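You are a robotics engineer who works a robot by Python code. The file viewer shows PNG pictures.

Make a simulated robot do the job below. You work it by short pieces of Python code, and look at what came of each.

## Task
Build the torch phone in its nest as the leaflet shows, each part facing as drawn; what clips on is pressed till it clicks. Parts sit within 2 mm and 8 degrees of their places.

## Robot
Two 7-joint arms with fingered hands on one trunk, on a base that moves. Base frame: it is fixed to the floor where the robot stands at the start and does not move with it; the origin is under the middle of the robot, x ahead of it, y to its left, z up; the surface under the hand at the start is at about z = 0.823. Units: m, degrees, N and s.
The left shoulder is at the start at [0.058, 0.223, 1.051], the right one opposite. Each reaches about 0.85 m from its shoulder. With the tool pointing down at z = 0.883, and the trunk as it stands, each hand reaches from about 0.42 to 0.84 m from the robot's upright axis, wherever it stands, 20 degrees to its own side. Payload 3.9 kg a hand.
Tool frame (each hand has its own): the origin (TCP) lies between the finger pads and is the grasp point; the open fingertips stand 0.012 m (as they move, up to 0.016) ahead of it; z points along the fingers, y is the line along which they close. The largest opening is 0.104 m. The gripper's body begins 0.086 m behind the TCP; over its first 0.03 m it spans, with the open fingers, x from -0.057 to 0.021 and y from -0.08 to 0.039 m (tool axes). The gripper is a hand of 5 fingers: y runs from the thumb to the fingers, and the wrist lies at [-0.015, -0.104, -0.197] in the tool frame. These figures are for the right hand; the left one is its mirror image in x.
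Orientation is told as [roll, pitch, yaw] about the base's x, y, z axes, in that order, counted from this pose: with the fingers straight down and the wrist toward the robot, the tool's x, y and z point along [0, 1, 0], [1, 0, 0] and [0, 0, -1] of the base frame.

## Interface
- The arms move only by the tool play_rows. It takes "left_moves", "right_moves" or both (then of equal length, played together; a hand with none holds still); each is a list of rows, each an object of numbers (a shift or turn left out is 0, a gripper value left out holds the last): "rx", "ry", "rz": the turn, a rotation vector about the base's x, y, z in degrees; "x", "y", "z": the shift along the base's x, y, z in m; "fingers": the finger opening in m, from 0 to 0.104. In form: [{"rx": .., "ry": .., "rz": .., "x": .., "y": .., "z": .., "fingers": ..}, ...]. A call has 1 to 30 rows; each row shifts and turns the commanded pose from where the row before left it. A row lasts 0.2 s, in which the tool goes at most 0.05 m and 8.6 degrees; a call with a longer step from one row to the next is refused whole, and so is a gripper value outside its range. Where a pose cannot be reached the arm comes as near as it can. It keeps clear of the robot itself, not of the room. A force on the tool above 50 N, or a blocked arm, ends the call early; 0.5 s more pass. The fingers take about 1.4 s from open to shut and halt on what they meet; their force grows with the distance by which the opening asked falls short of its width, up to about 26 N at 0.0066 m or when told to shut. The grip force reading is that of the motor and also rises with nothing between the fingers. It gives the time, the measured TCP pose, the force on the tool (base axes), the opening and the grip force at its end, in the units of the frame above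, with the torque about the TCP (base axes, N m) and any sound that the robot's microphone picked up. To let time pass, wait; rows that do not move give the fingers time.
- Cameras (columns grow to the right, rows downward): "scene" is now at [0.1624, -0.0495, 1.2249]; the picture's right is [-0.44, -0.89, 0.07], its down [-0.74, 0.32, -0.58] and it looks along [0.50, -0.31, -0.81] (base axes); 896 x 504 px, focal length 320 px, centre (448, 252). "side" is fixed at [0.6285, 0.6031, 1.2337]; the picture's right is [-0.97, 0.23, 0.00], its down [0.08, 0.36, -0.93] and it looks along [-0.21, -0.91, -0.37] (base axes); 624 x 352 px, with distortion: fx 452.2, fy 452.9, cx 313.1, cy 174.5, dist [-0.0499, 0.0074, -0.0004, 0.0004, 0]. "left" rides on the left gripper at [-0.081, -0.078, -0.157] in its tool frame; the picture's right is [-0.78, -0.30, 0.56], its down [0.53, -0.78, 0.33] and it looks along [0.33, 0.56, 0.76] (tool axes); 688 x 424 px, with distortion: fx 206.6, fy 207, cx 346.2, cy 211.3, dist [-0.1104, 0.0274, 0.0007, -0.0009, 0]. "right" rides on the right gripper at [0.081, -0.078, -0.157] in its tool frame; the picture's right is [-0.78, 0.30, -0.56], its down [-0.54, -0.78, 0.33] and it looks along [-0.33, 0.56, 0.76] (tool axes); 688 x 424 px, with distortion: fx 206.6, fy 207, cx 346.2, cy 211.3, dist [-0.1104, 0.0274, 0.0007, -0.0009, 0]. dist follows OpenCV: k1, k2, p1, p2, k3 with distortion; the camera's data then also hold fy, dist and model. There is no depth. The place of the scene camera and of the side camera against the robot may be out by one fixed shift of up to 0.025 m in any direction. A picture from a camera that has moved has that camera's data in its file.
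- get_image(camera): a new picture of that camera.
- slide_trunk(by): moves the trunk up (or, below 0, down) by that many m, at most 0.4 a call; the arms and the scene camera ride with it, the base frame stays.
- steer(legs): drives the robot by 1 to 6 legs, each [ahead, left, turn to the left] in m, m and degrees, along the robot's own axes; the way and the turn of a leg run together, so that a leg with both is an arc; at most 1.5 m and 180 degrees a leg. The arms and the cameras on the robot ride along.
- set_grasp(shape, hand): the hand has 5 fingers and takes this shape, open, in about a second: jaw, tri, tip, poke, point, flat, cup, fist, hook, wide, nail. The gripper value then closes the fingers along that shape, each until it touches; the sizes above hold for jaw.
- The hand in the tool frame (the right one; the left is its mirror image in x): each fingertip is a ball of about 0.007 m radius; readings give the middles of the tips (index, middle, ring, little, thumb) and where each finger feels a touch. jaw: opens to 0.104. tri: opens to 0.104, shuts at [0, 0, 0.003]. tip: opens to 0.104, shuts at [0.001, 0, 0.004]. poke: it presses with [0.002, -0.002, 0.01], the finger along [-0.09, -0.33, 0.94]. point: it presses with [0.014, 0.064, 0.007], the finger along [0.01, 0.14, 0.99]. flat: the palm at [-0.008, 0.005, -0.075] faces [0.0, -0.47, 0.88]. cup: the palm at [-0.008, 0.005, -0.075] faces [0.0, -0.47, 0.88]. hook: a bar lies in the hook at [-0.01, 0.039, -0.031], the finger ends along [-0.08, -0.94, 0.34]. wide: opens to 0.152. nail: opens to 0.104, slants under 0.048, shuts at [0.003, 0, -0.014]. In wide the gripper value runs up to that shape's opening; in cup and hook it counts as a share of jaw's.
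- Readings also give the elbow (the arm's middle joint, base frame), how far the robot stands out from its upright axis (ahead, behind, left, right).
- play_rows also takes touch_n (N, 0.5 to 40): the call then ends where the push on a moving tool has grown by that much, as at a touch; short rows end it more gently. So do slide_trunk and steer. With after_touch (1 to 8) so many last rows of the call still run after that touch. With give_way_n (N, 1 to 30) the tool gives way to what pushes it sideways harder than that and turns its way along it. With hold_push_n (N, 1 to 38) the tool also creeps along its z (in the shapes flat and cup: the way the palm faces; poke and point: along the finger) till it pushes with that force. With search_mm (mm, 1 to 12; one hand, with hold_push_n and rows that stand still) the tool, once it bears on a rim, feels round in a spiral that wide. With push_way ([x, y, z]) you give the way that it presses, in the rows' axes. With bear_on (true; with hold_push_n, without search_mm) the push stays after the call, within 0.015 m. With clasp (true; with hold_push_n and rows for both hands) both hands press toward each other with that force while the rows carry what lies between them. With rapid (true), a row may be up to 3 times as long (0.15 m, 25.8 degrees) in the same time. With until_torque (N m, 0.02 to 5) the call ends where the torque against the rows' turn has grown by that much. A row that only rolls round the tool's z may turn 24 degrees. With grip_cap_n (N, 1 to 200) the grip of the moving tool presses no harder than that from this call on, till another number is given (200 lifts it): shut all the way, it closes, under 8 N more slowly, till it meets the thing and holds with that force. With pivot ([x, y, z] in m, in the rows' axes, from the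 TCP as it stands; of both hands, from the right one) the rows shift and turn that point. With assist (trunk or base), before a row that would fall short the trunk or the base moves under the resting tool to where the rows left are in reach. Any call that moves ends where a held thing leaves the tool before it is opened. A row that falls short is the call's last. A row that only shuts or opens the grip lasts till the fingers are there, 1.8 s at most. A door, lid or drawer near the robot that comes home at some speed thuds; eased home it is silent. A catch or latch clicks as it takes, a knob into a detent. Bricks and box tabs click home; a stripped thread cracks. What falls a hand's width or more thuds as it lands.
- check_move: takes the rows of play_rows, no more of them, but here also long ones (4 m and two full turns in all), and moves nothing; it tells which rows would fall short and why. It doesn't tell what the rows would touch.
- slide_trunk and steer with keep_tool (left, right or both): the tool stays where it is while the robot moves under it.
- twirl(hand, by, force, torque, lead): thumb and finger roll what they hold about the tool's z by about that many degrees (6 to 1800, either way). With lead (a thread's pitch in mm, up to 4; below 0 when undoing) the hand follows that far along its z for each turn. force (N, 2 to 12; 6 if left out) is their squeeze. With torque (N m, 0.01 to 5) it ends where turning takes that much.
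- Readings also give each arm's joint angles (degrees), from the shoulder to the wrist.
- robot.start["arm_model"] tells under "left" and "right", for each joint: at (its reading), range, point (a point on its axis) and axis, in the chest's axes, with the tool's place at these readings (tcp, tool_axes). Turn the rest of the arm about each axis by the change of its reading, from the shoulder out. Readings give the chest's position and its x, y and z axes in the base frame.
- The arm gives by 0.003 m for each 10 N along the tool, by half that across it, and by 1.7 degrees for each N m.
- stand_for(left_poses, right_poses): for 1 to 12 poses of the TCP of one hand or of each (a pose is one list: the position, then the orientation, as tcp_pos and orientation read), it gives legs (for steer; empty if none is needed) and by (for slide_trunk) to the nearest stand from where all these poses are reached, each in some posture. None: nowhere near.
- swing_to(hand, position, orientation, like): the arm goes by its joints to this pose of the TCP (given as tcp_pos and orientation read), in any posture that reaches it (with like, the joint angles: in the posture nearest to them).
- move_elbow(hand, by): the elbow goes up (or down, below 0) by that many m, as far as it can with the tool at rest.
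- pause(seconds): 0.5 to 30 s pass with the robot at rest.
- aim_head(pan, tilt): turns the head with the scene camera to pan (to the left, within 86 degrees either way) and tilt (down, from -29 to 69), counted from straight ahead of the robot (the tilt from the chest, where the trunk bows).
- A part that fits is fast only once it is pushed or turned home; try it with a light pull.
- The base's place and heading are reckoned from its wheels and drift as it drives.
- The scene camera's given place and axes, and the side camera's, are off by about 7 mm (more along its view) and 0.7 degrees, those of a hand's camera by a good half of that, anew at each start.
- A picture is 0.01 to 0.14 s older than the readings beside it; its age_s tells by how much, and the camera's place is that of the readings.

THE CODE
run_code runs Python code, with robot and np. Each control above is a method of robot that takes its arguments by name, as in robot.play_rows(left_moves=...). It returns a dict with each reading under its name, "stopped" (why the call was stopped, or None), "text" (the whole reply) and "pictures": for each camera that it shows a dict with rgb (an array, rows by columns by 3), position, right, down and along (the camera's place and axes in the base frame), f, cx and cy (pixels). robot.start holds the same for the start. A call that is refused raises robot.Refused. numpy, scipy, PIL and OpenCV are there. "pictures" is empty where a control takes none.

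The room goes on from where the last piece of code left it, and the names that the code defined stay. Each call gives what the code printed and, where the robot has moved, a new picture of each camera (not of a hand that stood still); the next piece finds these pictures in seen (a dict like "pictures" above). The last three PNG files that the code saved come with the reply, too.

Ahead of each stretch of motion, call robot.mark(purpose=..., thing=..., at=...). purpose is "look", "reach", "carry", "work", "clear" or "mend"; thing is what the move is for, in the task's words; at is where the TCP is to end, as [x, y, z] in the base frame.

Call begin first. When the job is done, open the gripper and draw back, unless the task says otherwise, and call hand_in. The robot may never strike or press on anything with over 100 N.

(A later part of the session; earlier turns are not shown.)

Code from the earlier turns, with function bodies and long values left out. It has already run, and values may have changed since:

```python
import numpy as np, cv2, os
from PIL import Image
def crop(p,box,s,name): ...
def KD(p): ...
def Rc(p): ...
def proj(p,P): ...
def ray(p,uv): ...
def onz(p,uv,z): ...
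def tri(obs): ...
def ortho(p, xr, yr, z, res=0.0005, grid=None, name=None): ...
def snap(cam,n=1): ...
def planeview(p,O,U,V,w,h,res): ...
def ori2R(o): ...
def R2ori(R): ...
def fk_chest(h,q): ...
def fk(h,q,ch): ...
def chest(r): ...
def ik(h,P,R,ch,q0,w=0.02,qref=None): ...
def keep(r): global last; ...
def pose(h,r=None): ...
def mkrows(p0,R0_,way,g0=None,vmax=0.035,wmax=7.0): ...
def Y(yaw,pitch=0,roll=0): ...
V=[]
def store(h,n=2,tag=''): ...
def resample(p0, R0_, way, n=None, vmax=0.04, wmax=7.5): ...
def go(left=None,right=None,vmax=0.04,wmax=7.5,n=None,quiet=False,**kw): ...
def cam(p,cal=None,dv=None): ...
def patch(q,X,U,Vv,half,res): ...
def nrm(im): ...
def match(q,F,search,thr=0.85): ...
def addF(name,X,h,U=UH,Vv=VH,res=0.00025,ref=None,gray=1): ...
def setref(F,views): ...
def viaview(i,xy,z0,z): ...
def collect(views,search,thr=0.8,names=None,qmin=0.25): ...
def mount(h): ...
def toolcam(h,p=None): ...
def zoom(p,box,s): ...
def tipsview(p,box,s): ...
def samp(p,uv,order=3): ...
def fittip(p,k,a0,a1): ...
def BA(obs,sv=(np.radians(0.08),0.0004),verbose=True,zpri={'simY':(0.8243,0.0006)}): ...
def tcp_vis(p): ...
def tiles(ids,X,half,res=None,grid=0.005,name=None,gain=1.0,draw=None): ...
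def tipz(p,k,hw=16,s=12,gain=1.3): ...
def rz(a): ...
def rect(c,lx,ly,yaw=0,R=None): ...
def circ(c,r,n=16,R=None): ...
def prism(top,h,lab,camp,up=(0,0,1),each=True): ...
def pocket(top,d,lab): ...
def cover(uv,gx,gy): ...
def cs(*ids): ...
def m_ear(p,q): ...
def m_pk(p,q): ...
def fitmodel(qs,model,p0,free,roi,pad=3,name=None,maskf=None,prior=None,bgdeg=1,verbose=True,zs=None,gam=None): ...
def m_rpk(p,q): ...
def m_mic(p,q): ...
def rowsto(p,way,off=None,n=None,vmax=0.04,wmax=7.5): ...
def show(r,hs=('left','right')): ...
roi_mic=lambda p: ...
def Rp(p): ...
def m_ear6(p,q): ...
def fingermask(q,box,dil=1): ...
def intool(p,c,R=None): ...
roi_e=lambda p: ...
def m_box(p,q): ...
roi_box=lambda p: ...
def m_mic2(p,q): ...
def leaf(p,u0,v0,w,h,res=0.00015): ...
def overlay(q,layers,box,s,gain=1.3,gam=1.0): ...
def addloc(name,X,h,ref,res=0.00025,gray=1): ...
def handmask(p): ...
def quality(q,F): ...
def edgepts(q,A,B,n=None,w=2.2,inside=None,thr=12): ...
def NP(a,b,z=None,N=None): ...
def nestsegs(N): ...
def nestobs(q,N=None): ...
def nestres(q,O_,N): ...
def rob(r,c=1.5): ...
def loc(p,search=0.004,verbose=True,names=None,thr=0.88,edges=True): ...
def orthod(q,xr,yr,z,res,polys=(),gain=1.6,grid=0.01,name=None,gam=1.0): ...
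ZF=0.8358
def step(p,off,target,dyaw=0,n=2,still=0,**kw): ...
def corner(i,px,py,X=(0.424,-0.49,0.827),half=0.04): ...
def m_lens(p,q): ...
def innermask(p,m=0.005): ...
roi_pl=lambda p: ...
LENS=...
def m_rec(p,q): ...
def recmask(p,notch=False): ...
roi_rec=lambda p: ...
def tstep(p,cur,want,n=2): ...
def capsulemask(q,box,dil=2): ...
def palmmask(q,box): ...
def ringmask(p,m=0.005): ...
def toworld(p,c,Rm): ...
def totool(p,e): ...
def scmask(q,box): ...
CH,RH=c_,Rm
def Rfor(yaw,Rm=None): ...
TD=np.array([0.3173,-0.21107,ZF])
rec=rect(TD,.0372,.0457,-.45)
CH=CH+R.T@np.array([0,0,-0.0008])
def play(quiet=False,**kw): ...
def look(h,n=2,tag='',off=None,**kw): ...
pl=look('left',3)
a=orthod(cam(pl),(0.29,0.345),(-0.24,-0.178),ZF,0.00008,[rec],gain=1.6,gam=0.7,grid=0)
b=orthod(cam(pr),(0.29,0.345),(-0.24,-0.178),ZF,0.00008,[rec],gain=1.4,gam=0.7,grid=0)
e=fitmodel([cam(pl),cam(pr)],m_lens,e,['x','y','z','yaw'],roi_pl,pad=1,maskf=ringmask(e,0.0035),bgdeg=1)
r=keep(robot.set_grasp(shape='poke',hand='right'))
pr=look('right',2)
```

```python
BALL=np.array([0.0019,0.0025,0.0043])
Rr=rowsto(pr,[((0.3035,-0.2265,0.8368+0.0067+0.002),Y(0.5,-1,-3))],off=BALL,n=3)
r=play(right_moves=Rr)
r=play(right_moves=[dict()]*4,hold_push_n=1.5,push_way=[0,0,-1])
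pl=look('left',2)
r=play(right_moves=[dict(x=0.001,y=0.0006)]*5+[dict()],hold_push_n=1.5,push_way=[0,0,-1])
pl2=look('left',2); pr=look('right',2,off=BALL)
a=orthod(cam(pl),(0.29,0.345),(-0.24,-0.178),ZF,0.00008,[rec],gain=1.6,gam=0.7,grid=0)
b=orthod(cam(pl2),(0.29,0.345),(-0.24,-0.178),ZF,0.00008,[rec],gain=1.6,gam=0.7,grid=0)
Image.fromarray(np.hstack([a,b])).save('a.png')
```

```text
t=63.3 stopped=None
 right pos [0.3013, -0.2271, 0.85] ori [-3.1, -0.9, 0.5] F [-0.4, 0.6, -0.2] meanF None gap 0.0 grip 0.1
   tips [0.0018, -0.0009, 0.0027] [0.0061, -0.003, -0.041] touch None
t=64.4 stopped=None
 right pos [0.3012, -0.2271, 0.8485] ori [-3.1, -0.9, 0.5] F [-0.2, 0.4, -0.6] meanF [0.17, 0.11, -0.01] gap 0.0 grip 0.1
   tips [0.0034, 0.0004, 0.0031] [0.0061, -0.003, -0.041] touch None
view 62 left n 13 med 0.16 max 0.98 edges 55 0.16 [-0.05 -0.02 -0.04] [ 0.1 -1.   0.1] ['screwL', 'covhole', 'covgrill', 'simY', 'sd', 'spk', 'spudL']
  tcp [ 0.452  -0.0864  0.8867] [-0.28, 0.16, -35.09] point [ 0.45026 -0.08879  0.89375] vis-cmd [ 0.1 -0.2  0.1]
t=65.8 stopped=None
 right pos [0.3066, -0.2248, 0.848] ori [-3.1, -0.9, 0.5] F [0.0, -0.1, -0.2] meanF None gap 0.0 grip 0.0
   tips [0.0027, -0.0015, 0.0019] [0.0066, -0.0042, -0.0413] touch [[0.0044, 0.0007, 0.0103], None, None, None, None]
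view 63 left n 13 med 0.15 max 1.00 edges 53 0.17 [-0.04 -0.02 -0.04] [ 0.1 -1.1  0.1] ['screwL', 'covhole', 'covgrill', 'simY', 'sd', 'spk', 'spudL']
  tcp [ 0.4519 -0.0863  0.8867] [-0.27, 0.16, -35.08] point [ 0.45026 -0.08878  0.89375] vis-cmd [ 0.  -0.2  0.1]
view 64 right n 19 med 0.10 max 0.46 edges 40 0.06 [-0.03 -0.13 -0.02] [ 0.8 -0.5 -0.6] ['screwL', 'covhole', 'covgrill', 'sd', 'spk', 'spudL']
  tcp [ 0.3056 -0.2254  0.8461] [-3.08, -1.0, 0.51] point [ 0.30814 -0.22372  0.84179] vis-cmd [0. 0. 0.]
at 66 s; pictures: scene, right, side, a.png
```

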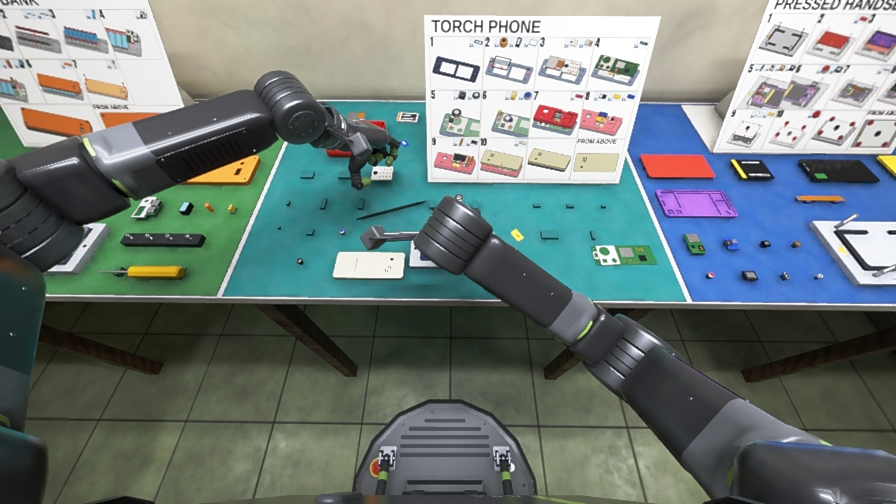

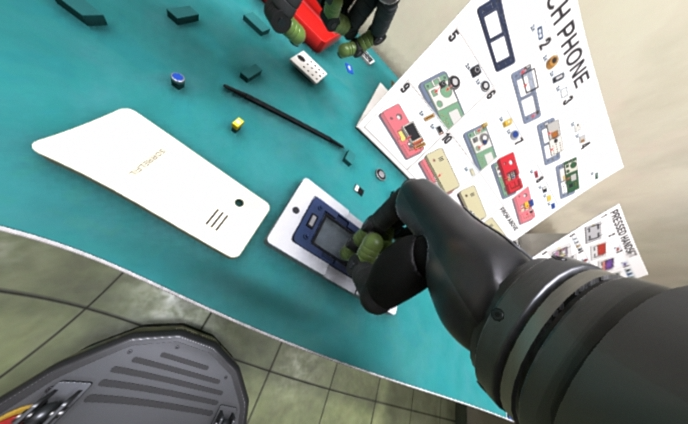

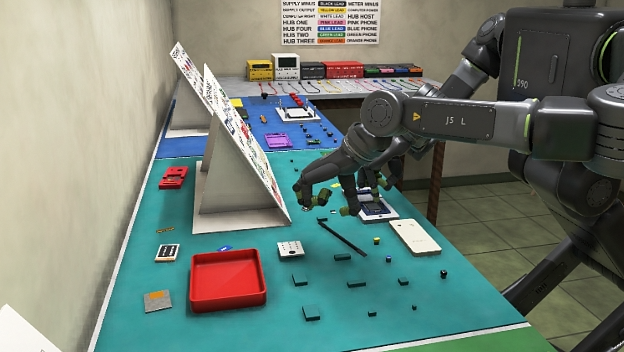

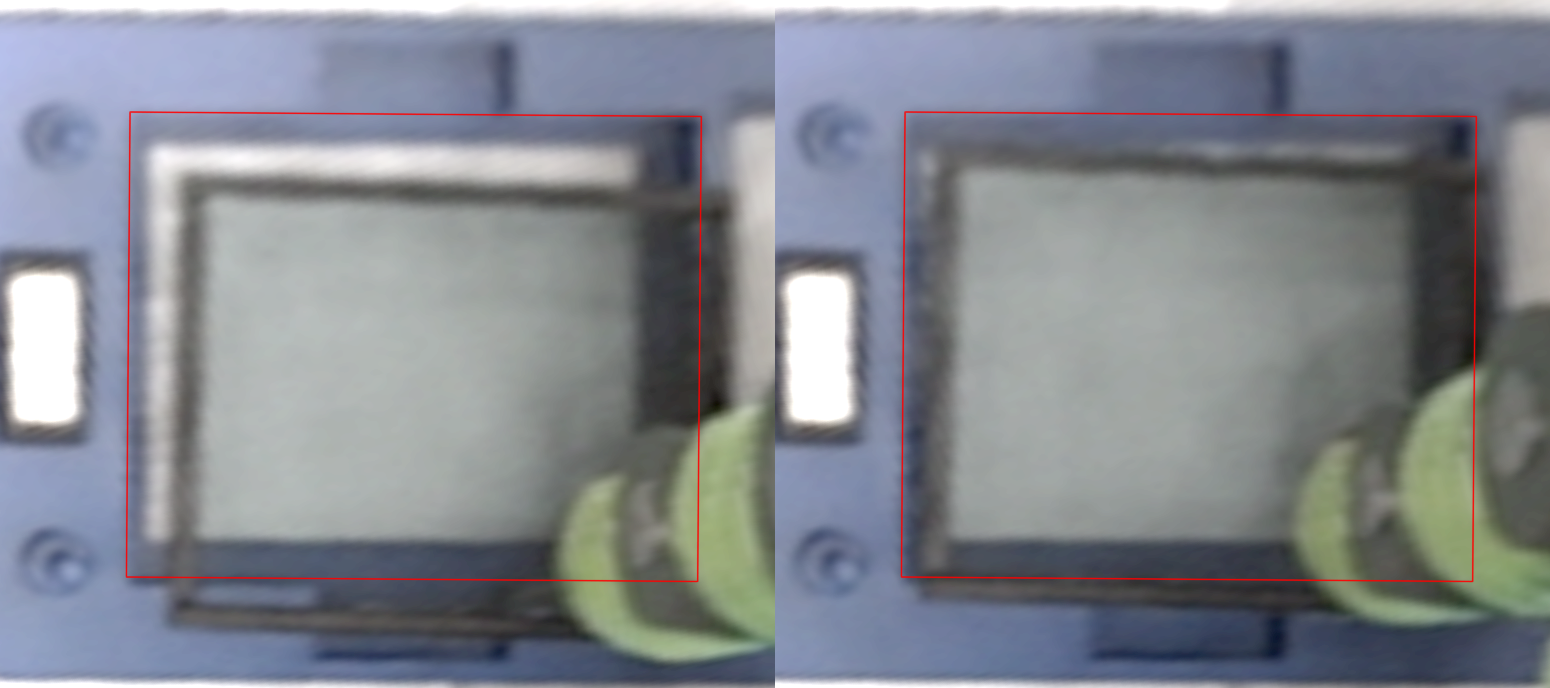

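```python
r=play(right_moves=[dict(x=0.0005,y=0.0007,rz=0.6),dict(x=0.0007,y=0.0006,rz=0.6),dict(x=0.001,rz=0.4),dict(x=0.001),dict(),dict()],hold_push_n=2,push_way=[0,0,-1])
pl2=look('left',2); pr=look('right',2,off=BALL)
a=orthod(cam(pr),(0.29,0.345),(-0.24,-0.178),ZF,0.00008,[rec],gain=1.4,gam=0.7,grid=0)
b=orthod(cam(pl2),(0.29,0.345),(-0.24,-0.178),ZF,0.00008,[rec],gain=1.6,gam=0.7,grid=0)
Image.fromarray(np.hstack([b,a])).save('a.png')
```

```text
t=67.2 stopped=None
 right pos [0.3078, -0.2224, 0.8468] ori [-3.3, -0.8, 2.2] F [-0.2, -0.2, 1.4] meanF [-0.55, 0.34, 2.14] gap 0.0 grip 0.1
   tips [0.0013, 0.0016, 0.003] [0.0059, -0.003, -0.0406] touch [[0.0042, 0.0037, 0.0111], None, None, None, None]
view 65 left n 12 med 0.15 max 1.04 edges 52 0.14 [-0.04 -0.02 -0.03] [ 0.2 -1.1  0.3] ['screwL', 'covhole', 'covgrill', 'sd', 'spk', 'spudL']
  tcp [ 0.4519 -0.0864  0.8867] [-0.27, 0.17, -35.08] point [ 0.4502  -0.0888   0.89376] vis-cmd [-0.  -0.2  0.1]
view 66 right n 17 med 0.12 max 0.36 edges 40 0.06 [ 0.07 -0.15  0.04] [-0.8  0.4 -1. ] ['screwL', 'covhole', 'covgrill', 'spudL']
  tcp [ 0.3094 -0.2241  0.8459] [-3.14, -0.99, 2.26] point [ 0.31193 -0.22232  0.84151] vis-cmd [0. 0. 0.]
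at 68 s; pictures: scene, right, side, a.png
```

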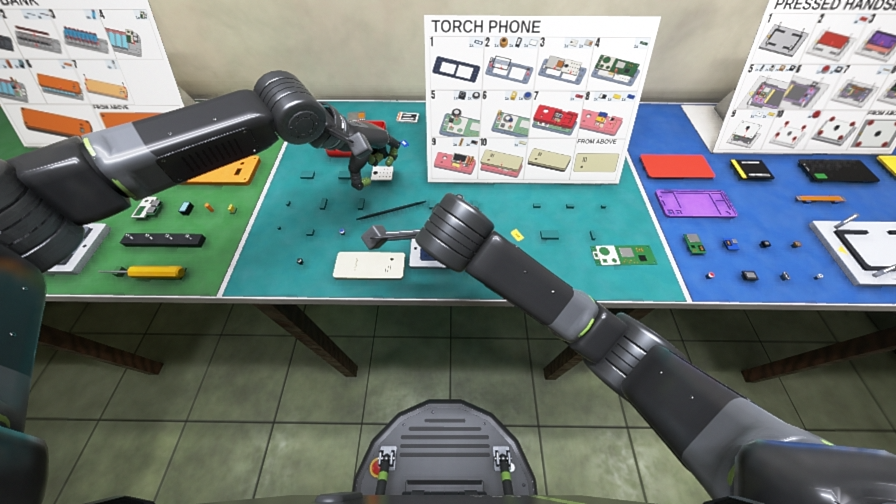

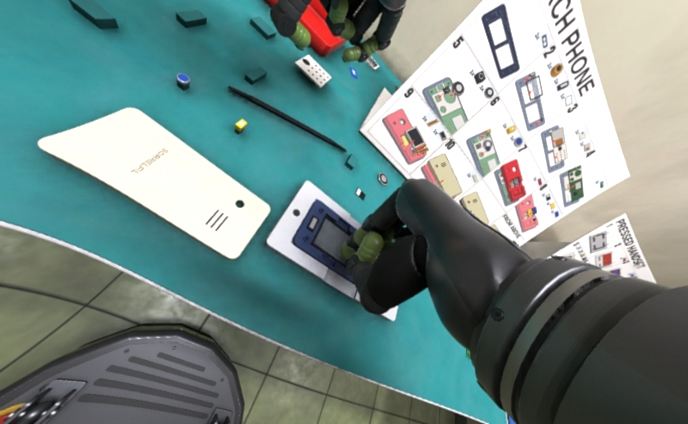

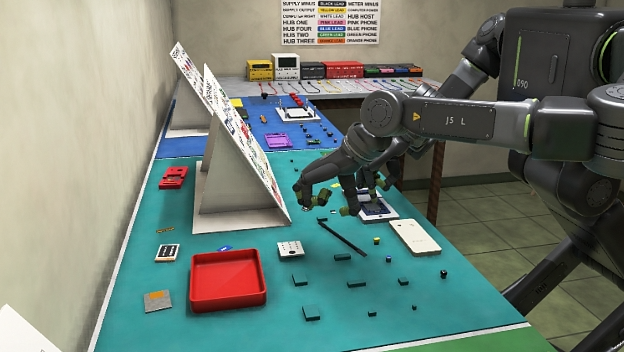

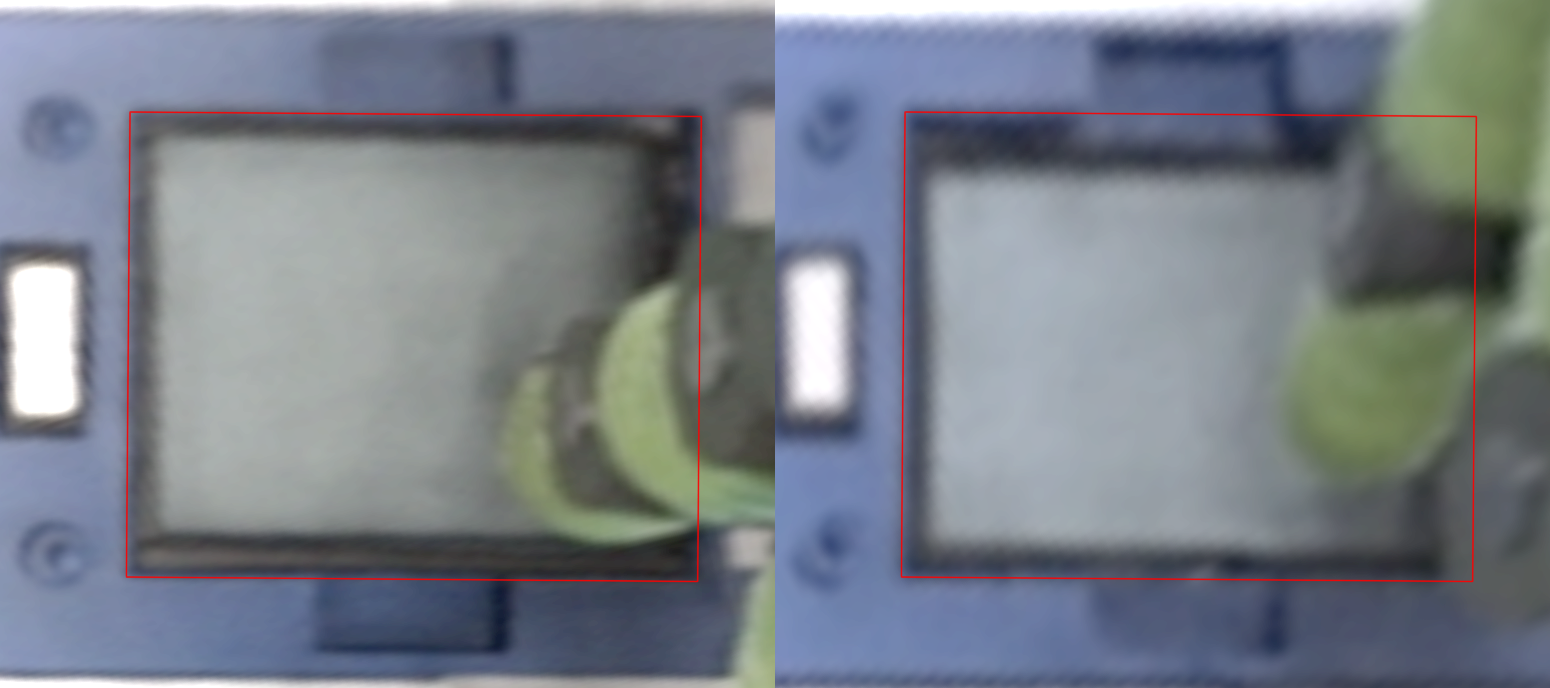

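```python
robot.mark(purpose='clear',thing='lens',at=[0.31,-0.30,0.89])
t,R=tcp_vis(pr)
r=play(right_moves=[dict(z=0.012)]+resample(t+[0,0,.012],R,[((0.315,-0.30,0.885),Y(15))],n=3))
pl=look('left',3); pr=look('right',3)
a=orthod(cam(pl),(0.29,0.345),(-0.24,-0.178),ZF,0.00008,[],gain=1.6,gam=0.7,grid=0.005)
b=orthod(cam(pr),(0.29,0.345),(-0.24,-0.178),ZF,0.00008,[],gain=1.4,gam=0.7,grid=0.005)
Image.fromarray(np.hstack([a,b])).save('a.png')
e=dict(LENS,x=.3178,y=-.211,z=.8343,tiltx=0.,tilty=0.,yaw=-90.45)
def m_lens_in(p,q):
    top=rect([p['fx'],p['fy'],ZF],.0372,.0457,-.45); b=top-[0,0,p['d']]; L=[('p',top,None)]
    for i in range(4):
        j=(i+1)%4; m=(top[i]+top[j])/2
        if (top.mean(0)-m)@(q['position']-m)>0: L.append(('w%d'%i,np.array([top[i],top[j],b[j],b[i]]),top))
    return L+[(l,pl_,top) for l,pl_,_ in m_lens(p,q)]
tiles([pl['i'],pr['i'],60],(0.520,-0.088,0.8345),0.032,name='b.png',gain=1.0,grid=0.01);
```

```text
t=69.3 stopped=None
 right pos [0.3161, -0.2988, 0.884] ori [-0.1, 0.1, 14.7] F [-0.3, 0.2, -0.1] meanF None gap 0.0 grip 0.0
   tips [0.0013, 0.0016, 0.003] [0.0059, -0.003, -0.0406] touch None
view 67 left n 14 med 0.14 max 1.10 edges 63 0.13 [-0.04 -0.02 -0.03] [ 0.1 -1.   0.2] ['screwL', 'screwR', 'covhole', 'covgrill', 'simY', 'sd', 'spk', 'spudL']
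  tcp [ 0.4519 -0.0868  0.8869] [-0.24, 0.19, -35.07] point [ 0.45023 -0.08923  0.89387] vis-cmd [ 0.  -0.6  0.2]
view 68 right n 23 med 0.13 max 0.81 edges 75 0.03 [ 0.04 -0.02 -0.01] [-0.8  0.1  0.7] ['screwL', 'screwR', 'covhole', 'covgrill', 'sd', 'spk', 'brd1', 'brd2', 'brd3', 'brd4', 'spudL']
  tcp [ 0.3154 -0.3002  0.8849] [-0.04, 0.03, 14.77] point [ 0.31466 -0.29727  0.8919 ] vis-cmd [ 0.4 -0.2 -0.1]
at 69 s; pictures: scene, right, side, a.png, b.png
```

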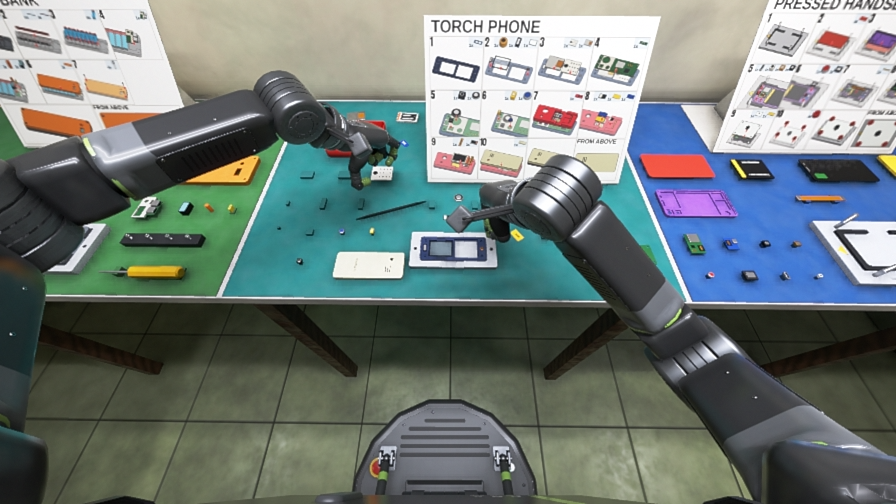

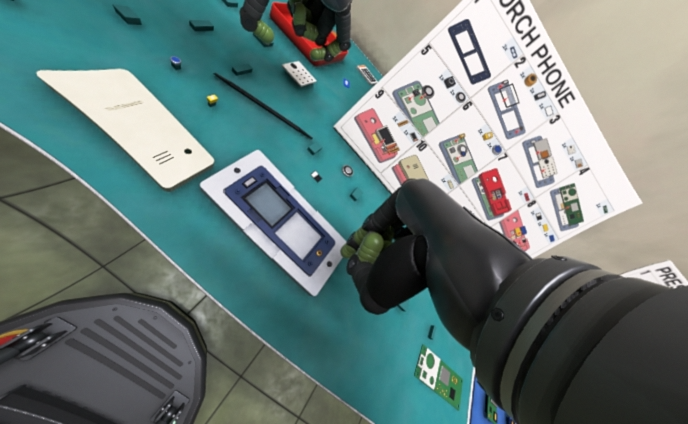

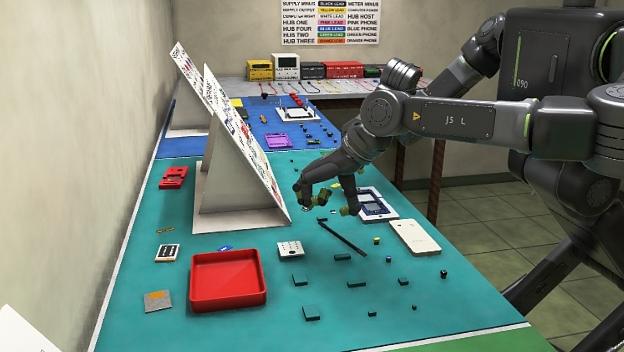

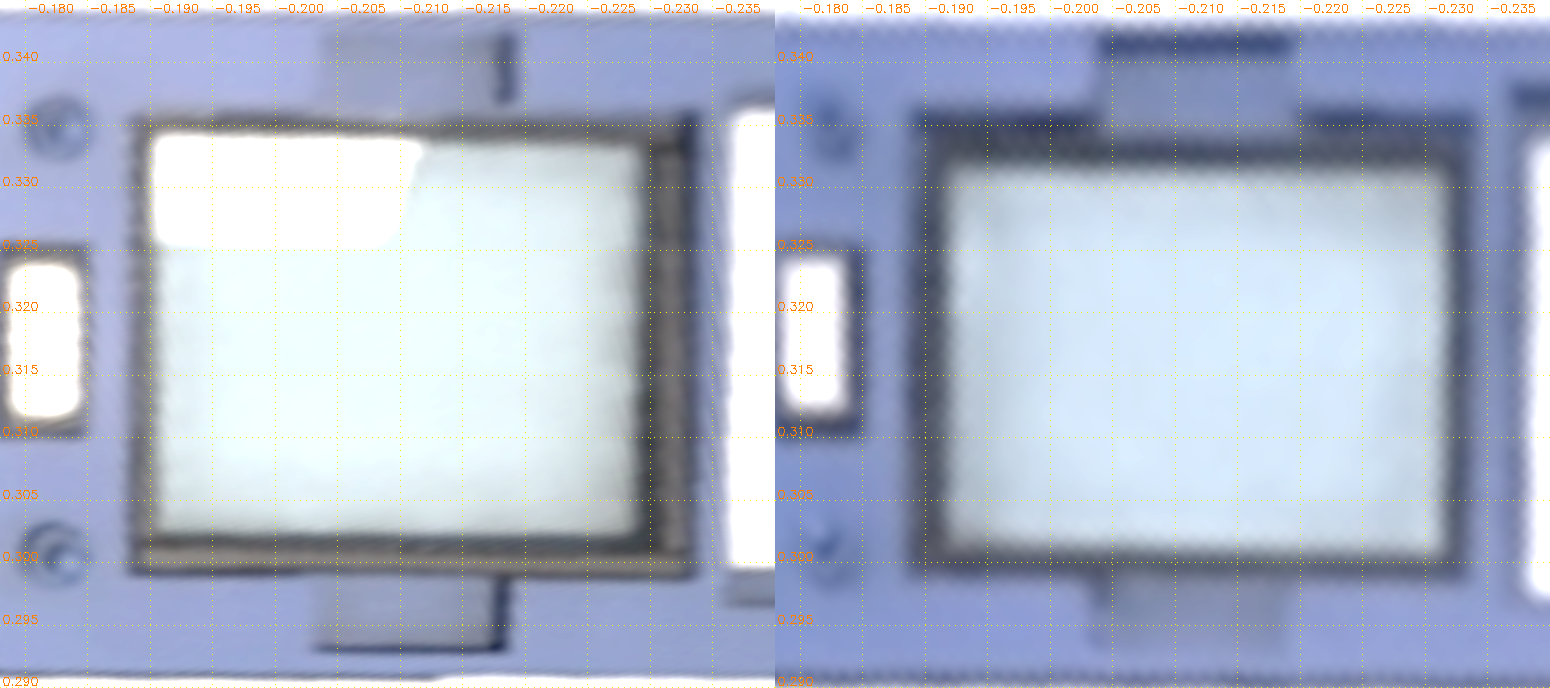

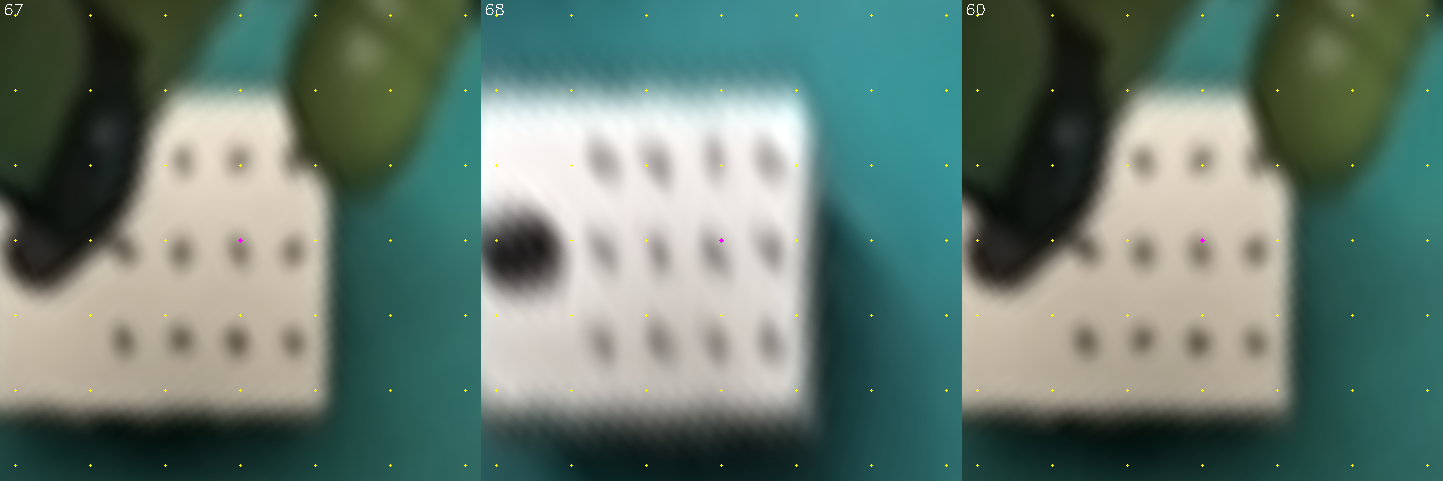

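```python
def m_lens_in(p,q):
    top=rect([p['fx'],p['fy'],ZF],.0372,.0457,-.45); b=top-[0,0,.004]; L=[('p',top,None)]
    for i in range(4):
        j=(i+1)%4; m=(top[i]+top[j])/2
        if (top.mean(0)-m)@(q['position']-m)>0: L.append(('w%d'%i,np.array([top[i],top[j],b[j],b[i]]),top))
    c=np.array([p['x'],p['y'],p['z']]); R=Rp(p); inner=rect(c,p['lx']-2*p['w'],p['ly']-2*p['w'],R=R)
    L+=[('b',rect(c,p['lx'],p['ly'],R=R),top),('g',inner,top)]
    clip=cv2.intersectConvexConvex(proj(q,inner).astype(np.float32),proj(q,top).astype(np.float32))[1][:,0]
    L.append(('o',rect([p['fx'],p['fy'],ZF-.0043],.0372-.0056,.0457-.0056,-.45),onz(q,clip.astype(float),ZF)))
    return L
e=dict(LENS,x=.3178,y=-.211,z=.833,tiltx=0.,tilty=0.,yaw=-90.45,fx=.3177,fy=-.211,w=.002)
def mk(q,box):
    x0,y0,x1,y1=box; gx,gy=np.meshgrid(np.arange(x0,x1,dtype=np.float32),np.arange(y0,y1,dtype=np.float32))
    m=(cover(proj(q,rect([.3177,-.211,.833],.026,.034,0)),gx,gy)>.5)|(cover(proj(q,rect([.3177,-.211,ZF],.06,.019,0)),gx,gy)>.5)
    if q['cam']=='left': m|=cover(proj(q,rect([.332,-.2,.833],.016,.028,0)),gx,gy)>.5
    return m
e=fitmodel(cs(67,68),m_lens_in,e,['x','y','z','tiltx','tilty','fx','fy','w'],lambda p:rect([p['fx'],p['fy'],ZF],.042,.048,0),pad=0,maskf=mk,name='a.png')
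def m_plate(p,q):
    c=np.array([p['x'],p['y'],p['z']]); R=Rp(p)
    return prism(rect(c,p['lx'],p['ly'],R=R),p['h'],'b',q['position'],R[:,2])
def m_key(p,q):
    c=np.array([p['x'],p['y'],p['z']]); R=Rp(p)
    L=m_plate(p,q)+[('k',circ(c+R@[0,p['dy'],0],p['r'],R=R),None)]
    for i in(-1,0,1):
        for j in range(4): L.append(('d0',circ(c+R@[i*p['px'],p['y0']-j*p['py'],0],.0012,6,R=R),None))
    return L
KEY=dict(x=.5185,y=-.0775,z=.8345,lx=.0405,ly=.0448,h=.004,yaw=0.,dy=.0158,r=.005,px=.012,py=.0075,y0=.005,blur=1.)
KEY=fitmodel(cs(68,59,52,9,25,12),m_key,KEY,['x','y','z','lx','ly','h','yaw','dy','r','px','py','y0'],roi_pl,pad=4,name='b.png',maskf=lambda q,b:capsulemask(q,b)|(handmask(q)[b[1]:b[3],b[0]:b[2]]>0))
```

```text
x=317.85(0.04) y=-210.94(0.07) z=833.91(0.16) tiltx=-2.79(0.41) tilty=0.60(0.24) fx=317.46(0.02) fy=-211.03(0.02) w=2.07(0.04) rms 6.6
numpy/_core/fromnumeric.py:3860: RuntimeWarning: Mean of empty slice.
  return _methods._mean(a, axis=axis, dtype=dtype,
numpy/_core/_methods.py:144: RuntimeWarning: invalid value encountered in divide
  ret = ret.dtype.type(ret / rcount)
x=517.78(0.24) y=-76.68(0.09) z=835.14(0.15) lx=41.71(0.16) ly=45.52(0.16) h=0.91(0.33) yaw=0.03(0.15) dy=14.94(0.12) r=5.54(0.08) px=11.82(0.26) py=7.38(0.11) y0=3.92(0.21) rms 15.8
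Traceback (most recent call last):
  File "code67", line 29, in <module>
    KEY=fitmodel(cs(68,59,52,9,25,12),m_key,KEY,['x','y','z','lx','ly','h','yaw','dy','r','px','py','y0'],roi_pl,pad=4,name='b.png',maskf=lambda q,b:capsulemask(q,b)|(handmask(q)[b[1]:b[3],b[0]:b[2]]>0))
  File "code20", line 52, in fitmodel
    g=min(2.2,235/np.percentile(d[5][d[4]],99))
                  ~~~~~~~~~~~~~^^^^^^^^^^^^^^^
IndexError: index -1 is out of bounds for axis 0 with size 0
at 69 s; pictures: a.png
```

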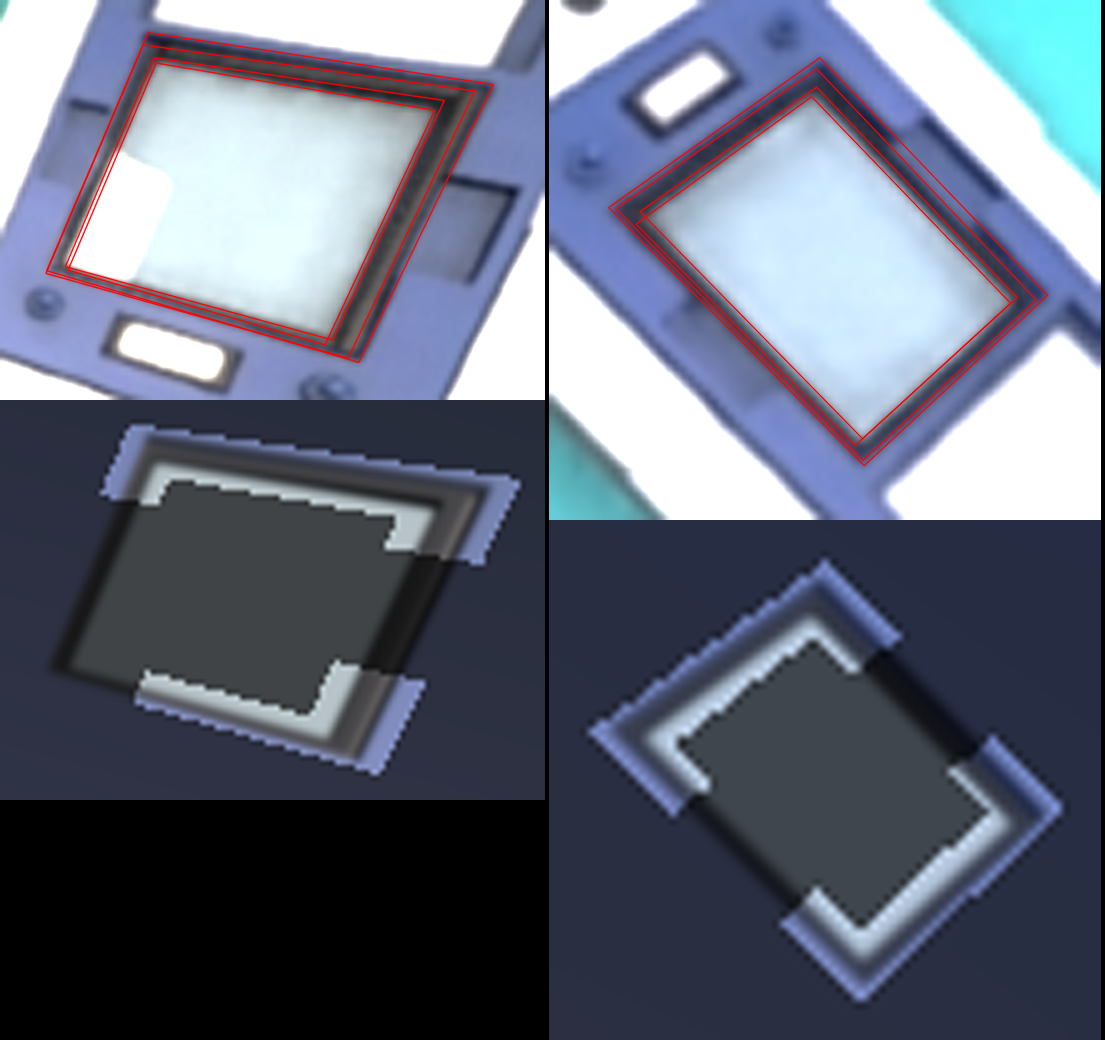

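```python
KEY=dict(x=.5185,y=-.077,z=.8345,lx=.0405,ly=.0448,h=.004,yaw=0.,dy=.015,r=.0055,px=.012,py=.0074,y0=.004,blur=1.)
mk_h=lambda q,b:capsulemask(q,b)|(handmask(q)[b[1]:b[3],b[0]:b[2]]>0)
KEY=fitmodel(cs(68,59,25,11,12),m_key,KEY,['x','y','z','lx','ly','yaw','dy','r','px','py','y0'],roi_pl,pad=3,name='b.png',maskf=mk_h)
t,R=tcp_vis(V[67])
for yw in (0,-90):
    rows=resample(t,R,[((.518,-.077,.86),Y(yw)),((.518,-.077,.825),Y(yw)),((.45,-.12,.87),Y(yw)),((.317,-.259,.86),Y(yw)),((.317,-.259,.827),Y(yw))],vmax=.05,wmax=10)
    print(yw,robot.check_move(left_moves=rows)['text'][:300])
orthod(cam(V[46]),(0.275,0.34),(-0.63,-0.49),0.8255,0.0001,name='a.png',gain=1.1);
orthod(cam(V[29]),(0.275,0.34),(-0.63,-0.49),0.8255,0.0001,name='c.png',gain=1.3);
```

```text
x=517.91(0.14) y=-76.73(0.07) z=835.02(0.09) lx=42.06(0.13) ly=45.88(0.14) yaw=-0.11(0.18) dy=15.08(0.12) r=5.52(0.09) px=12.12(0.28) py=7.36(0.13) y0=4.08(0.24) rms 14.9
Traceback (most recent call last):
  File "code68", line 4, in <module>
    KEY=fitmodel(cs(68,59,25,11,12),m_key,KEY,['x','y','z','lx','ly','yaw','dy','r','px','py','y0'],roi_pl,pad=3,name='b.png',maskf=mk_h)
  File "code20", line 52, in fitmodel
    g=min(2.2,235/np.percentile(d[5][d[4]],99))
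                  ~~~~~~~~~~~~~^^^^^^^^^^^^^^^
IndexError: index -1 is out of bounds for axis 0 with size 0
at 69 s; pictures: none, as the robot has not moved
```

```python
KEY=fitmodel(cs(68,59,11,12),m_key,KEY,['x','y','z','lx','ly','yaw','dy','r','px','py','y0'],roi_pl,pad=3,name='b.png',maskf=mk_h)
t,R=tcp_vis(V[67])
for yw in (0,-90):
    rows=resample(t,R,[((.518,-.077,.86),Y(yw)),((.518,-.077,.825),Y(yw)),((.45,-.12,.87),Y(yw)),((.317,-.259,.86),Y(yw)),((.317,-.259,.827),Y(yw))],vmax=.05,wmax=10)
    print(yw,robot.check_move(left_moves=rows)['text'][:300])
orthod(cam(V[46]),(0.275,0.34),(-0.63,-0.49),0.8255,0.0001,name='a.png',gain=1.1);
orthod(cam(V[29]),(0.275,0.34),(-0.63,-0.49),0.8255,0.0001,name='c.png',gain=1.3);
```

```text
x=517.91(0.14) y=-76.73(0.07) z=835.02(0.09) lx=42.06(0.13) ly=45.88(0.14) yaw=-0.11(0.18) dy=15.08(0.12) r=5.52(0.09) px=12.12(0.28) py=7.36(0.13) y0=4.08(0.24) rms 14.9
0 every row is in reach
left fingertips at the last pose, as now bent (base frame): [[0.348, -0.26, 0.841], [0.313, -0.25, 0.874], [0.31, -0.234, 0.883], [0.309, -0.223, 0.889], [0.286, -0.26, 0.841]]
-90 left hand would fall short: row 6 (row 6: the arm is stretched; short by 0.005 m and 2.0 degrees; another posture of the arm reaches the last pose; with assist the robot looks for a place from which the rows are in reach)
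left fingertips at the last pose, as now bent (base frame): [[0.316, -0.29, 0.
at 69 s; pictures: scene, side, b.png, a.png, c.png
```

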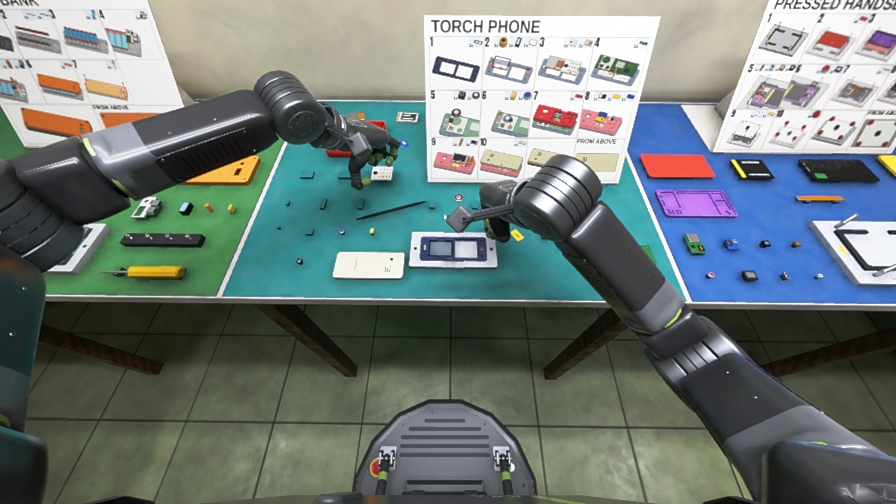

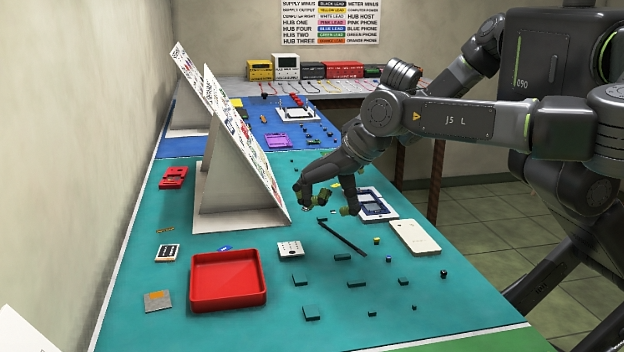

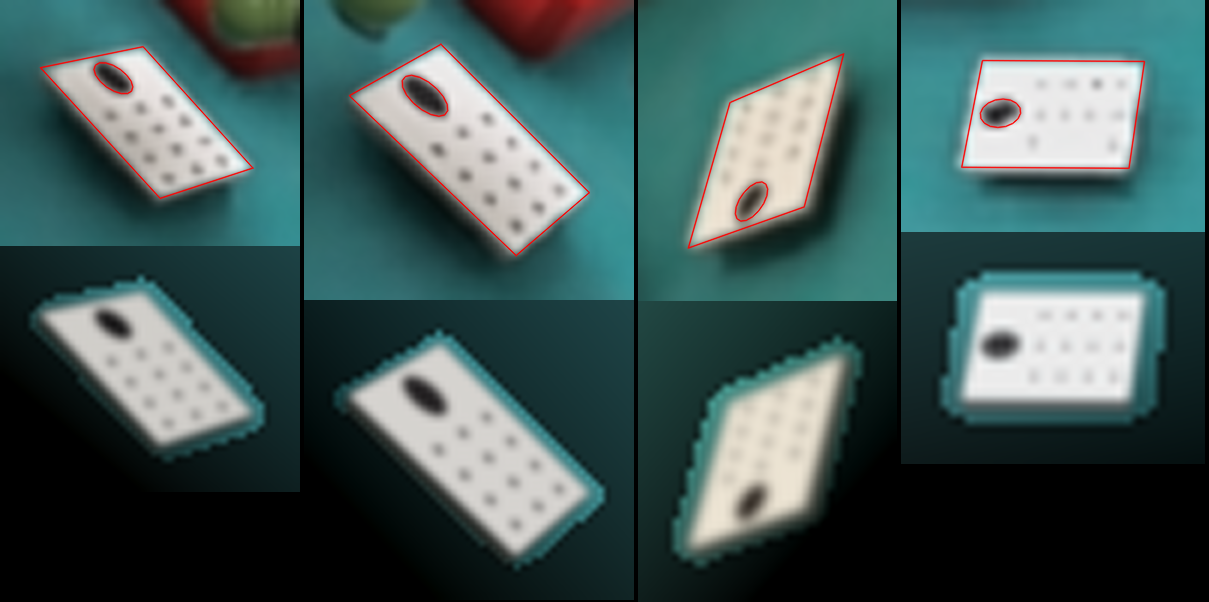

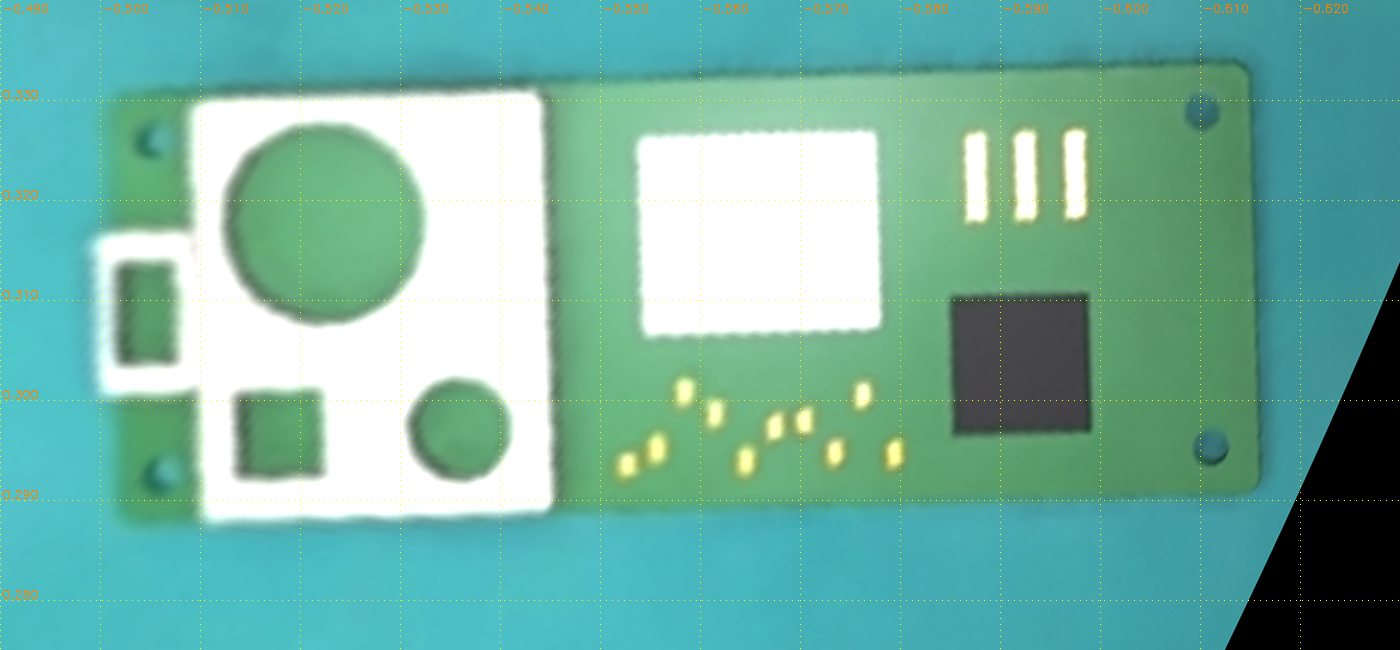

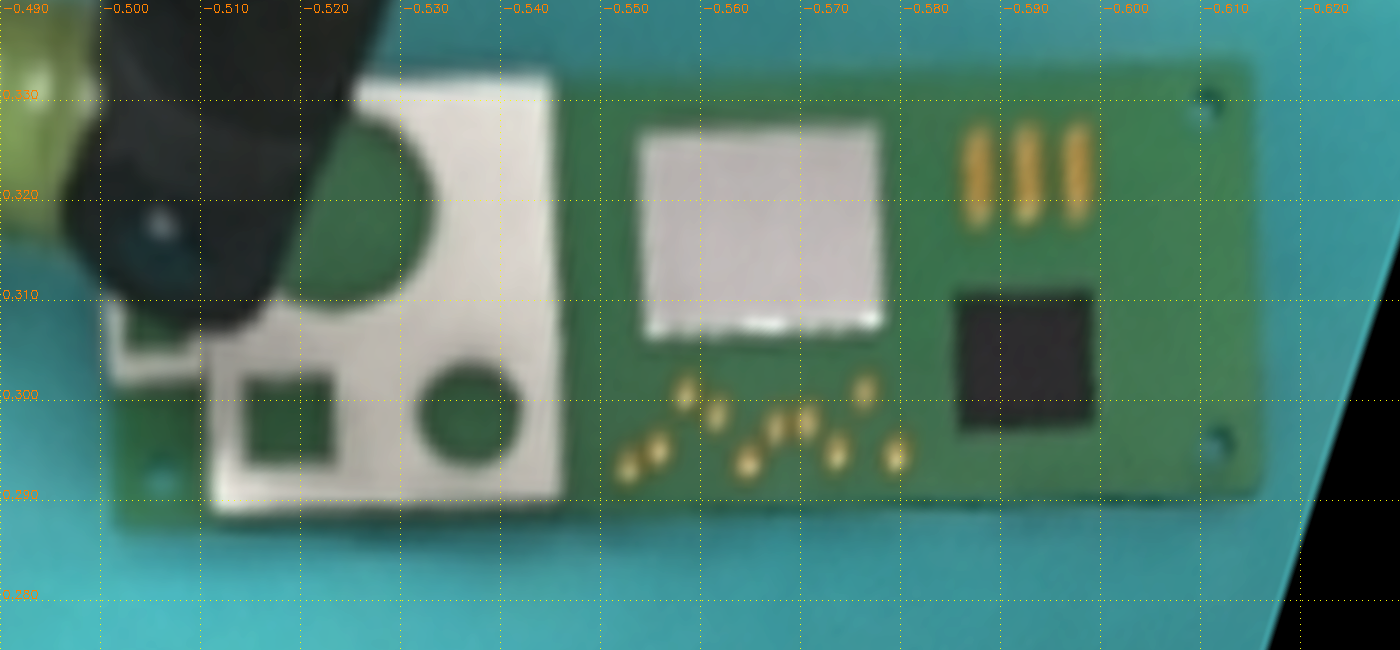

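```python
robot.mark(purpose='reach',thing='keypad',at=[0.519,-0.075,0.826])
OK_=np.array([-0.002,-0.0015,-0.0086]); CK=np.array([KEY['x'],KEY['y'],0.8347])
L=rowsto(V[67],[(CK+[-0.005,0,0.025],Y(-4),0.046),(CK+[0,0,0.007],Y(-0.2))],off=OK_,n=7)
t,R=tcp_vis(V[68]); Rr=resample(t,R,[((0.24,-0.50,0.92),Y(35))],n=7)
r=play(left_moves=L,right_moves=Rr)
pl=look('left',3,off=OK_); pr=look('right',2)
KEY=fitmodel(cs(pl['i'],68,59,11,12),m_key,dict(KEY,lx=.0408,ly=.045,h=.002),['x','y','z','lx','ly','h','yaw','dy','r','px','py','y0'],roi_pl,pad=3,name='b.png',maskf=lambda q,b:capsulemask(q,b)|palmmask(q,b))
print(intool(pl,[KEY['x'],KEY['y'],KEY['z']]))
Image.fromarray(overlay(cam(pl),[('l',roi_pl(KEY),None)],(295,200,395,300),9,1.1,0.8)).save('a.png')
```

```text
t=71.8 stopped=None
 left pos [0.519, -0.0762, 0.834] ori [0.2, 0.1, -0.2] F [-0.5, 0.3, -0.2] meanF None gap 0.0457 grip 0.0
   tips [-0.0011, 0.0297, -0.0139] [-0.0002, -0.0311, -0.014] touch None
 right pos [0.2391, -0.4993, 0.9192] ori [0.4, -0.1, 34.9] F [0.7, -0.5, 0.0] meanF None gap 0.0 grip 0.0
   tips [0.0013, 0.0016, 0.003] [0.0059, -0.003, -0.0406] touch None
view 69 left n 2 med 0.04 max 0.04 edges 0 0.00 [-0.1   0.04  0.15] [ 0.4 -0.5 -0.8] ['spk']
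  tcp [ 0.5184 -0.0765  0.8324] [0.1, 0.25, 0.01] point [ 0.51698 -0.07851  0.84101] vis-cmd [-1.  -2.4 -0.5]
view 70 right n 21 med 0.09 max 0.22 edges 80 0.09 [ 0.06 -0.    0.04] [ 0.4 -1.   0.4] ['screwL', 'screwR', 'covhole', 'simY', 'sd']
  tcp [ 0.2401 -0.4997  0.9192] [0.45, -0.06, 35.05] point [ 0.23843 -0.49731  0.92619] vis-cmd [ 0.6  0.1 -0.9]
x=517.07(0.14) y=-77.04(0.10) z=835.56(0.13) lx=39.89(0.24) ly=44.59(0.18) h=1.35(0.34) yaw=-0.08(0.21) dy=14.71(0.20) r=6.11(0.15) px=11.94(0.27) py=7.38(0.16) y0=3.46(0.32) rms 23.7
[-0.54 -1.39 -3.15]
at 72 s; pictures: scene, right, left, side, b.png, a.png
```

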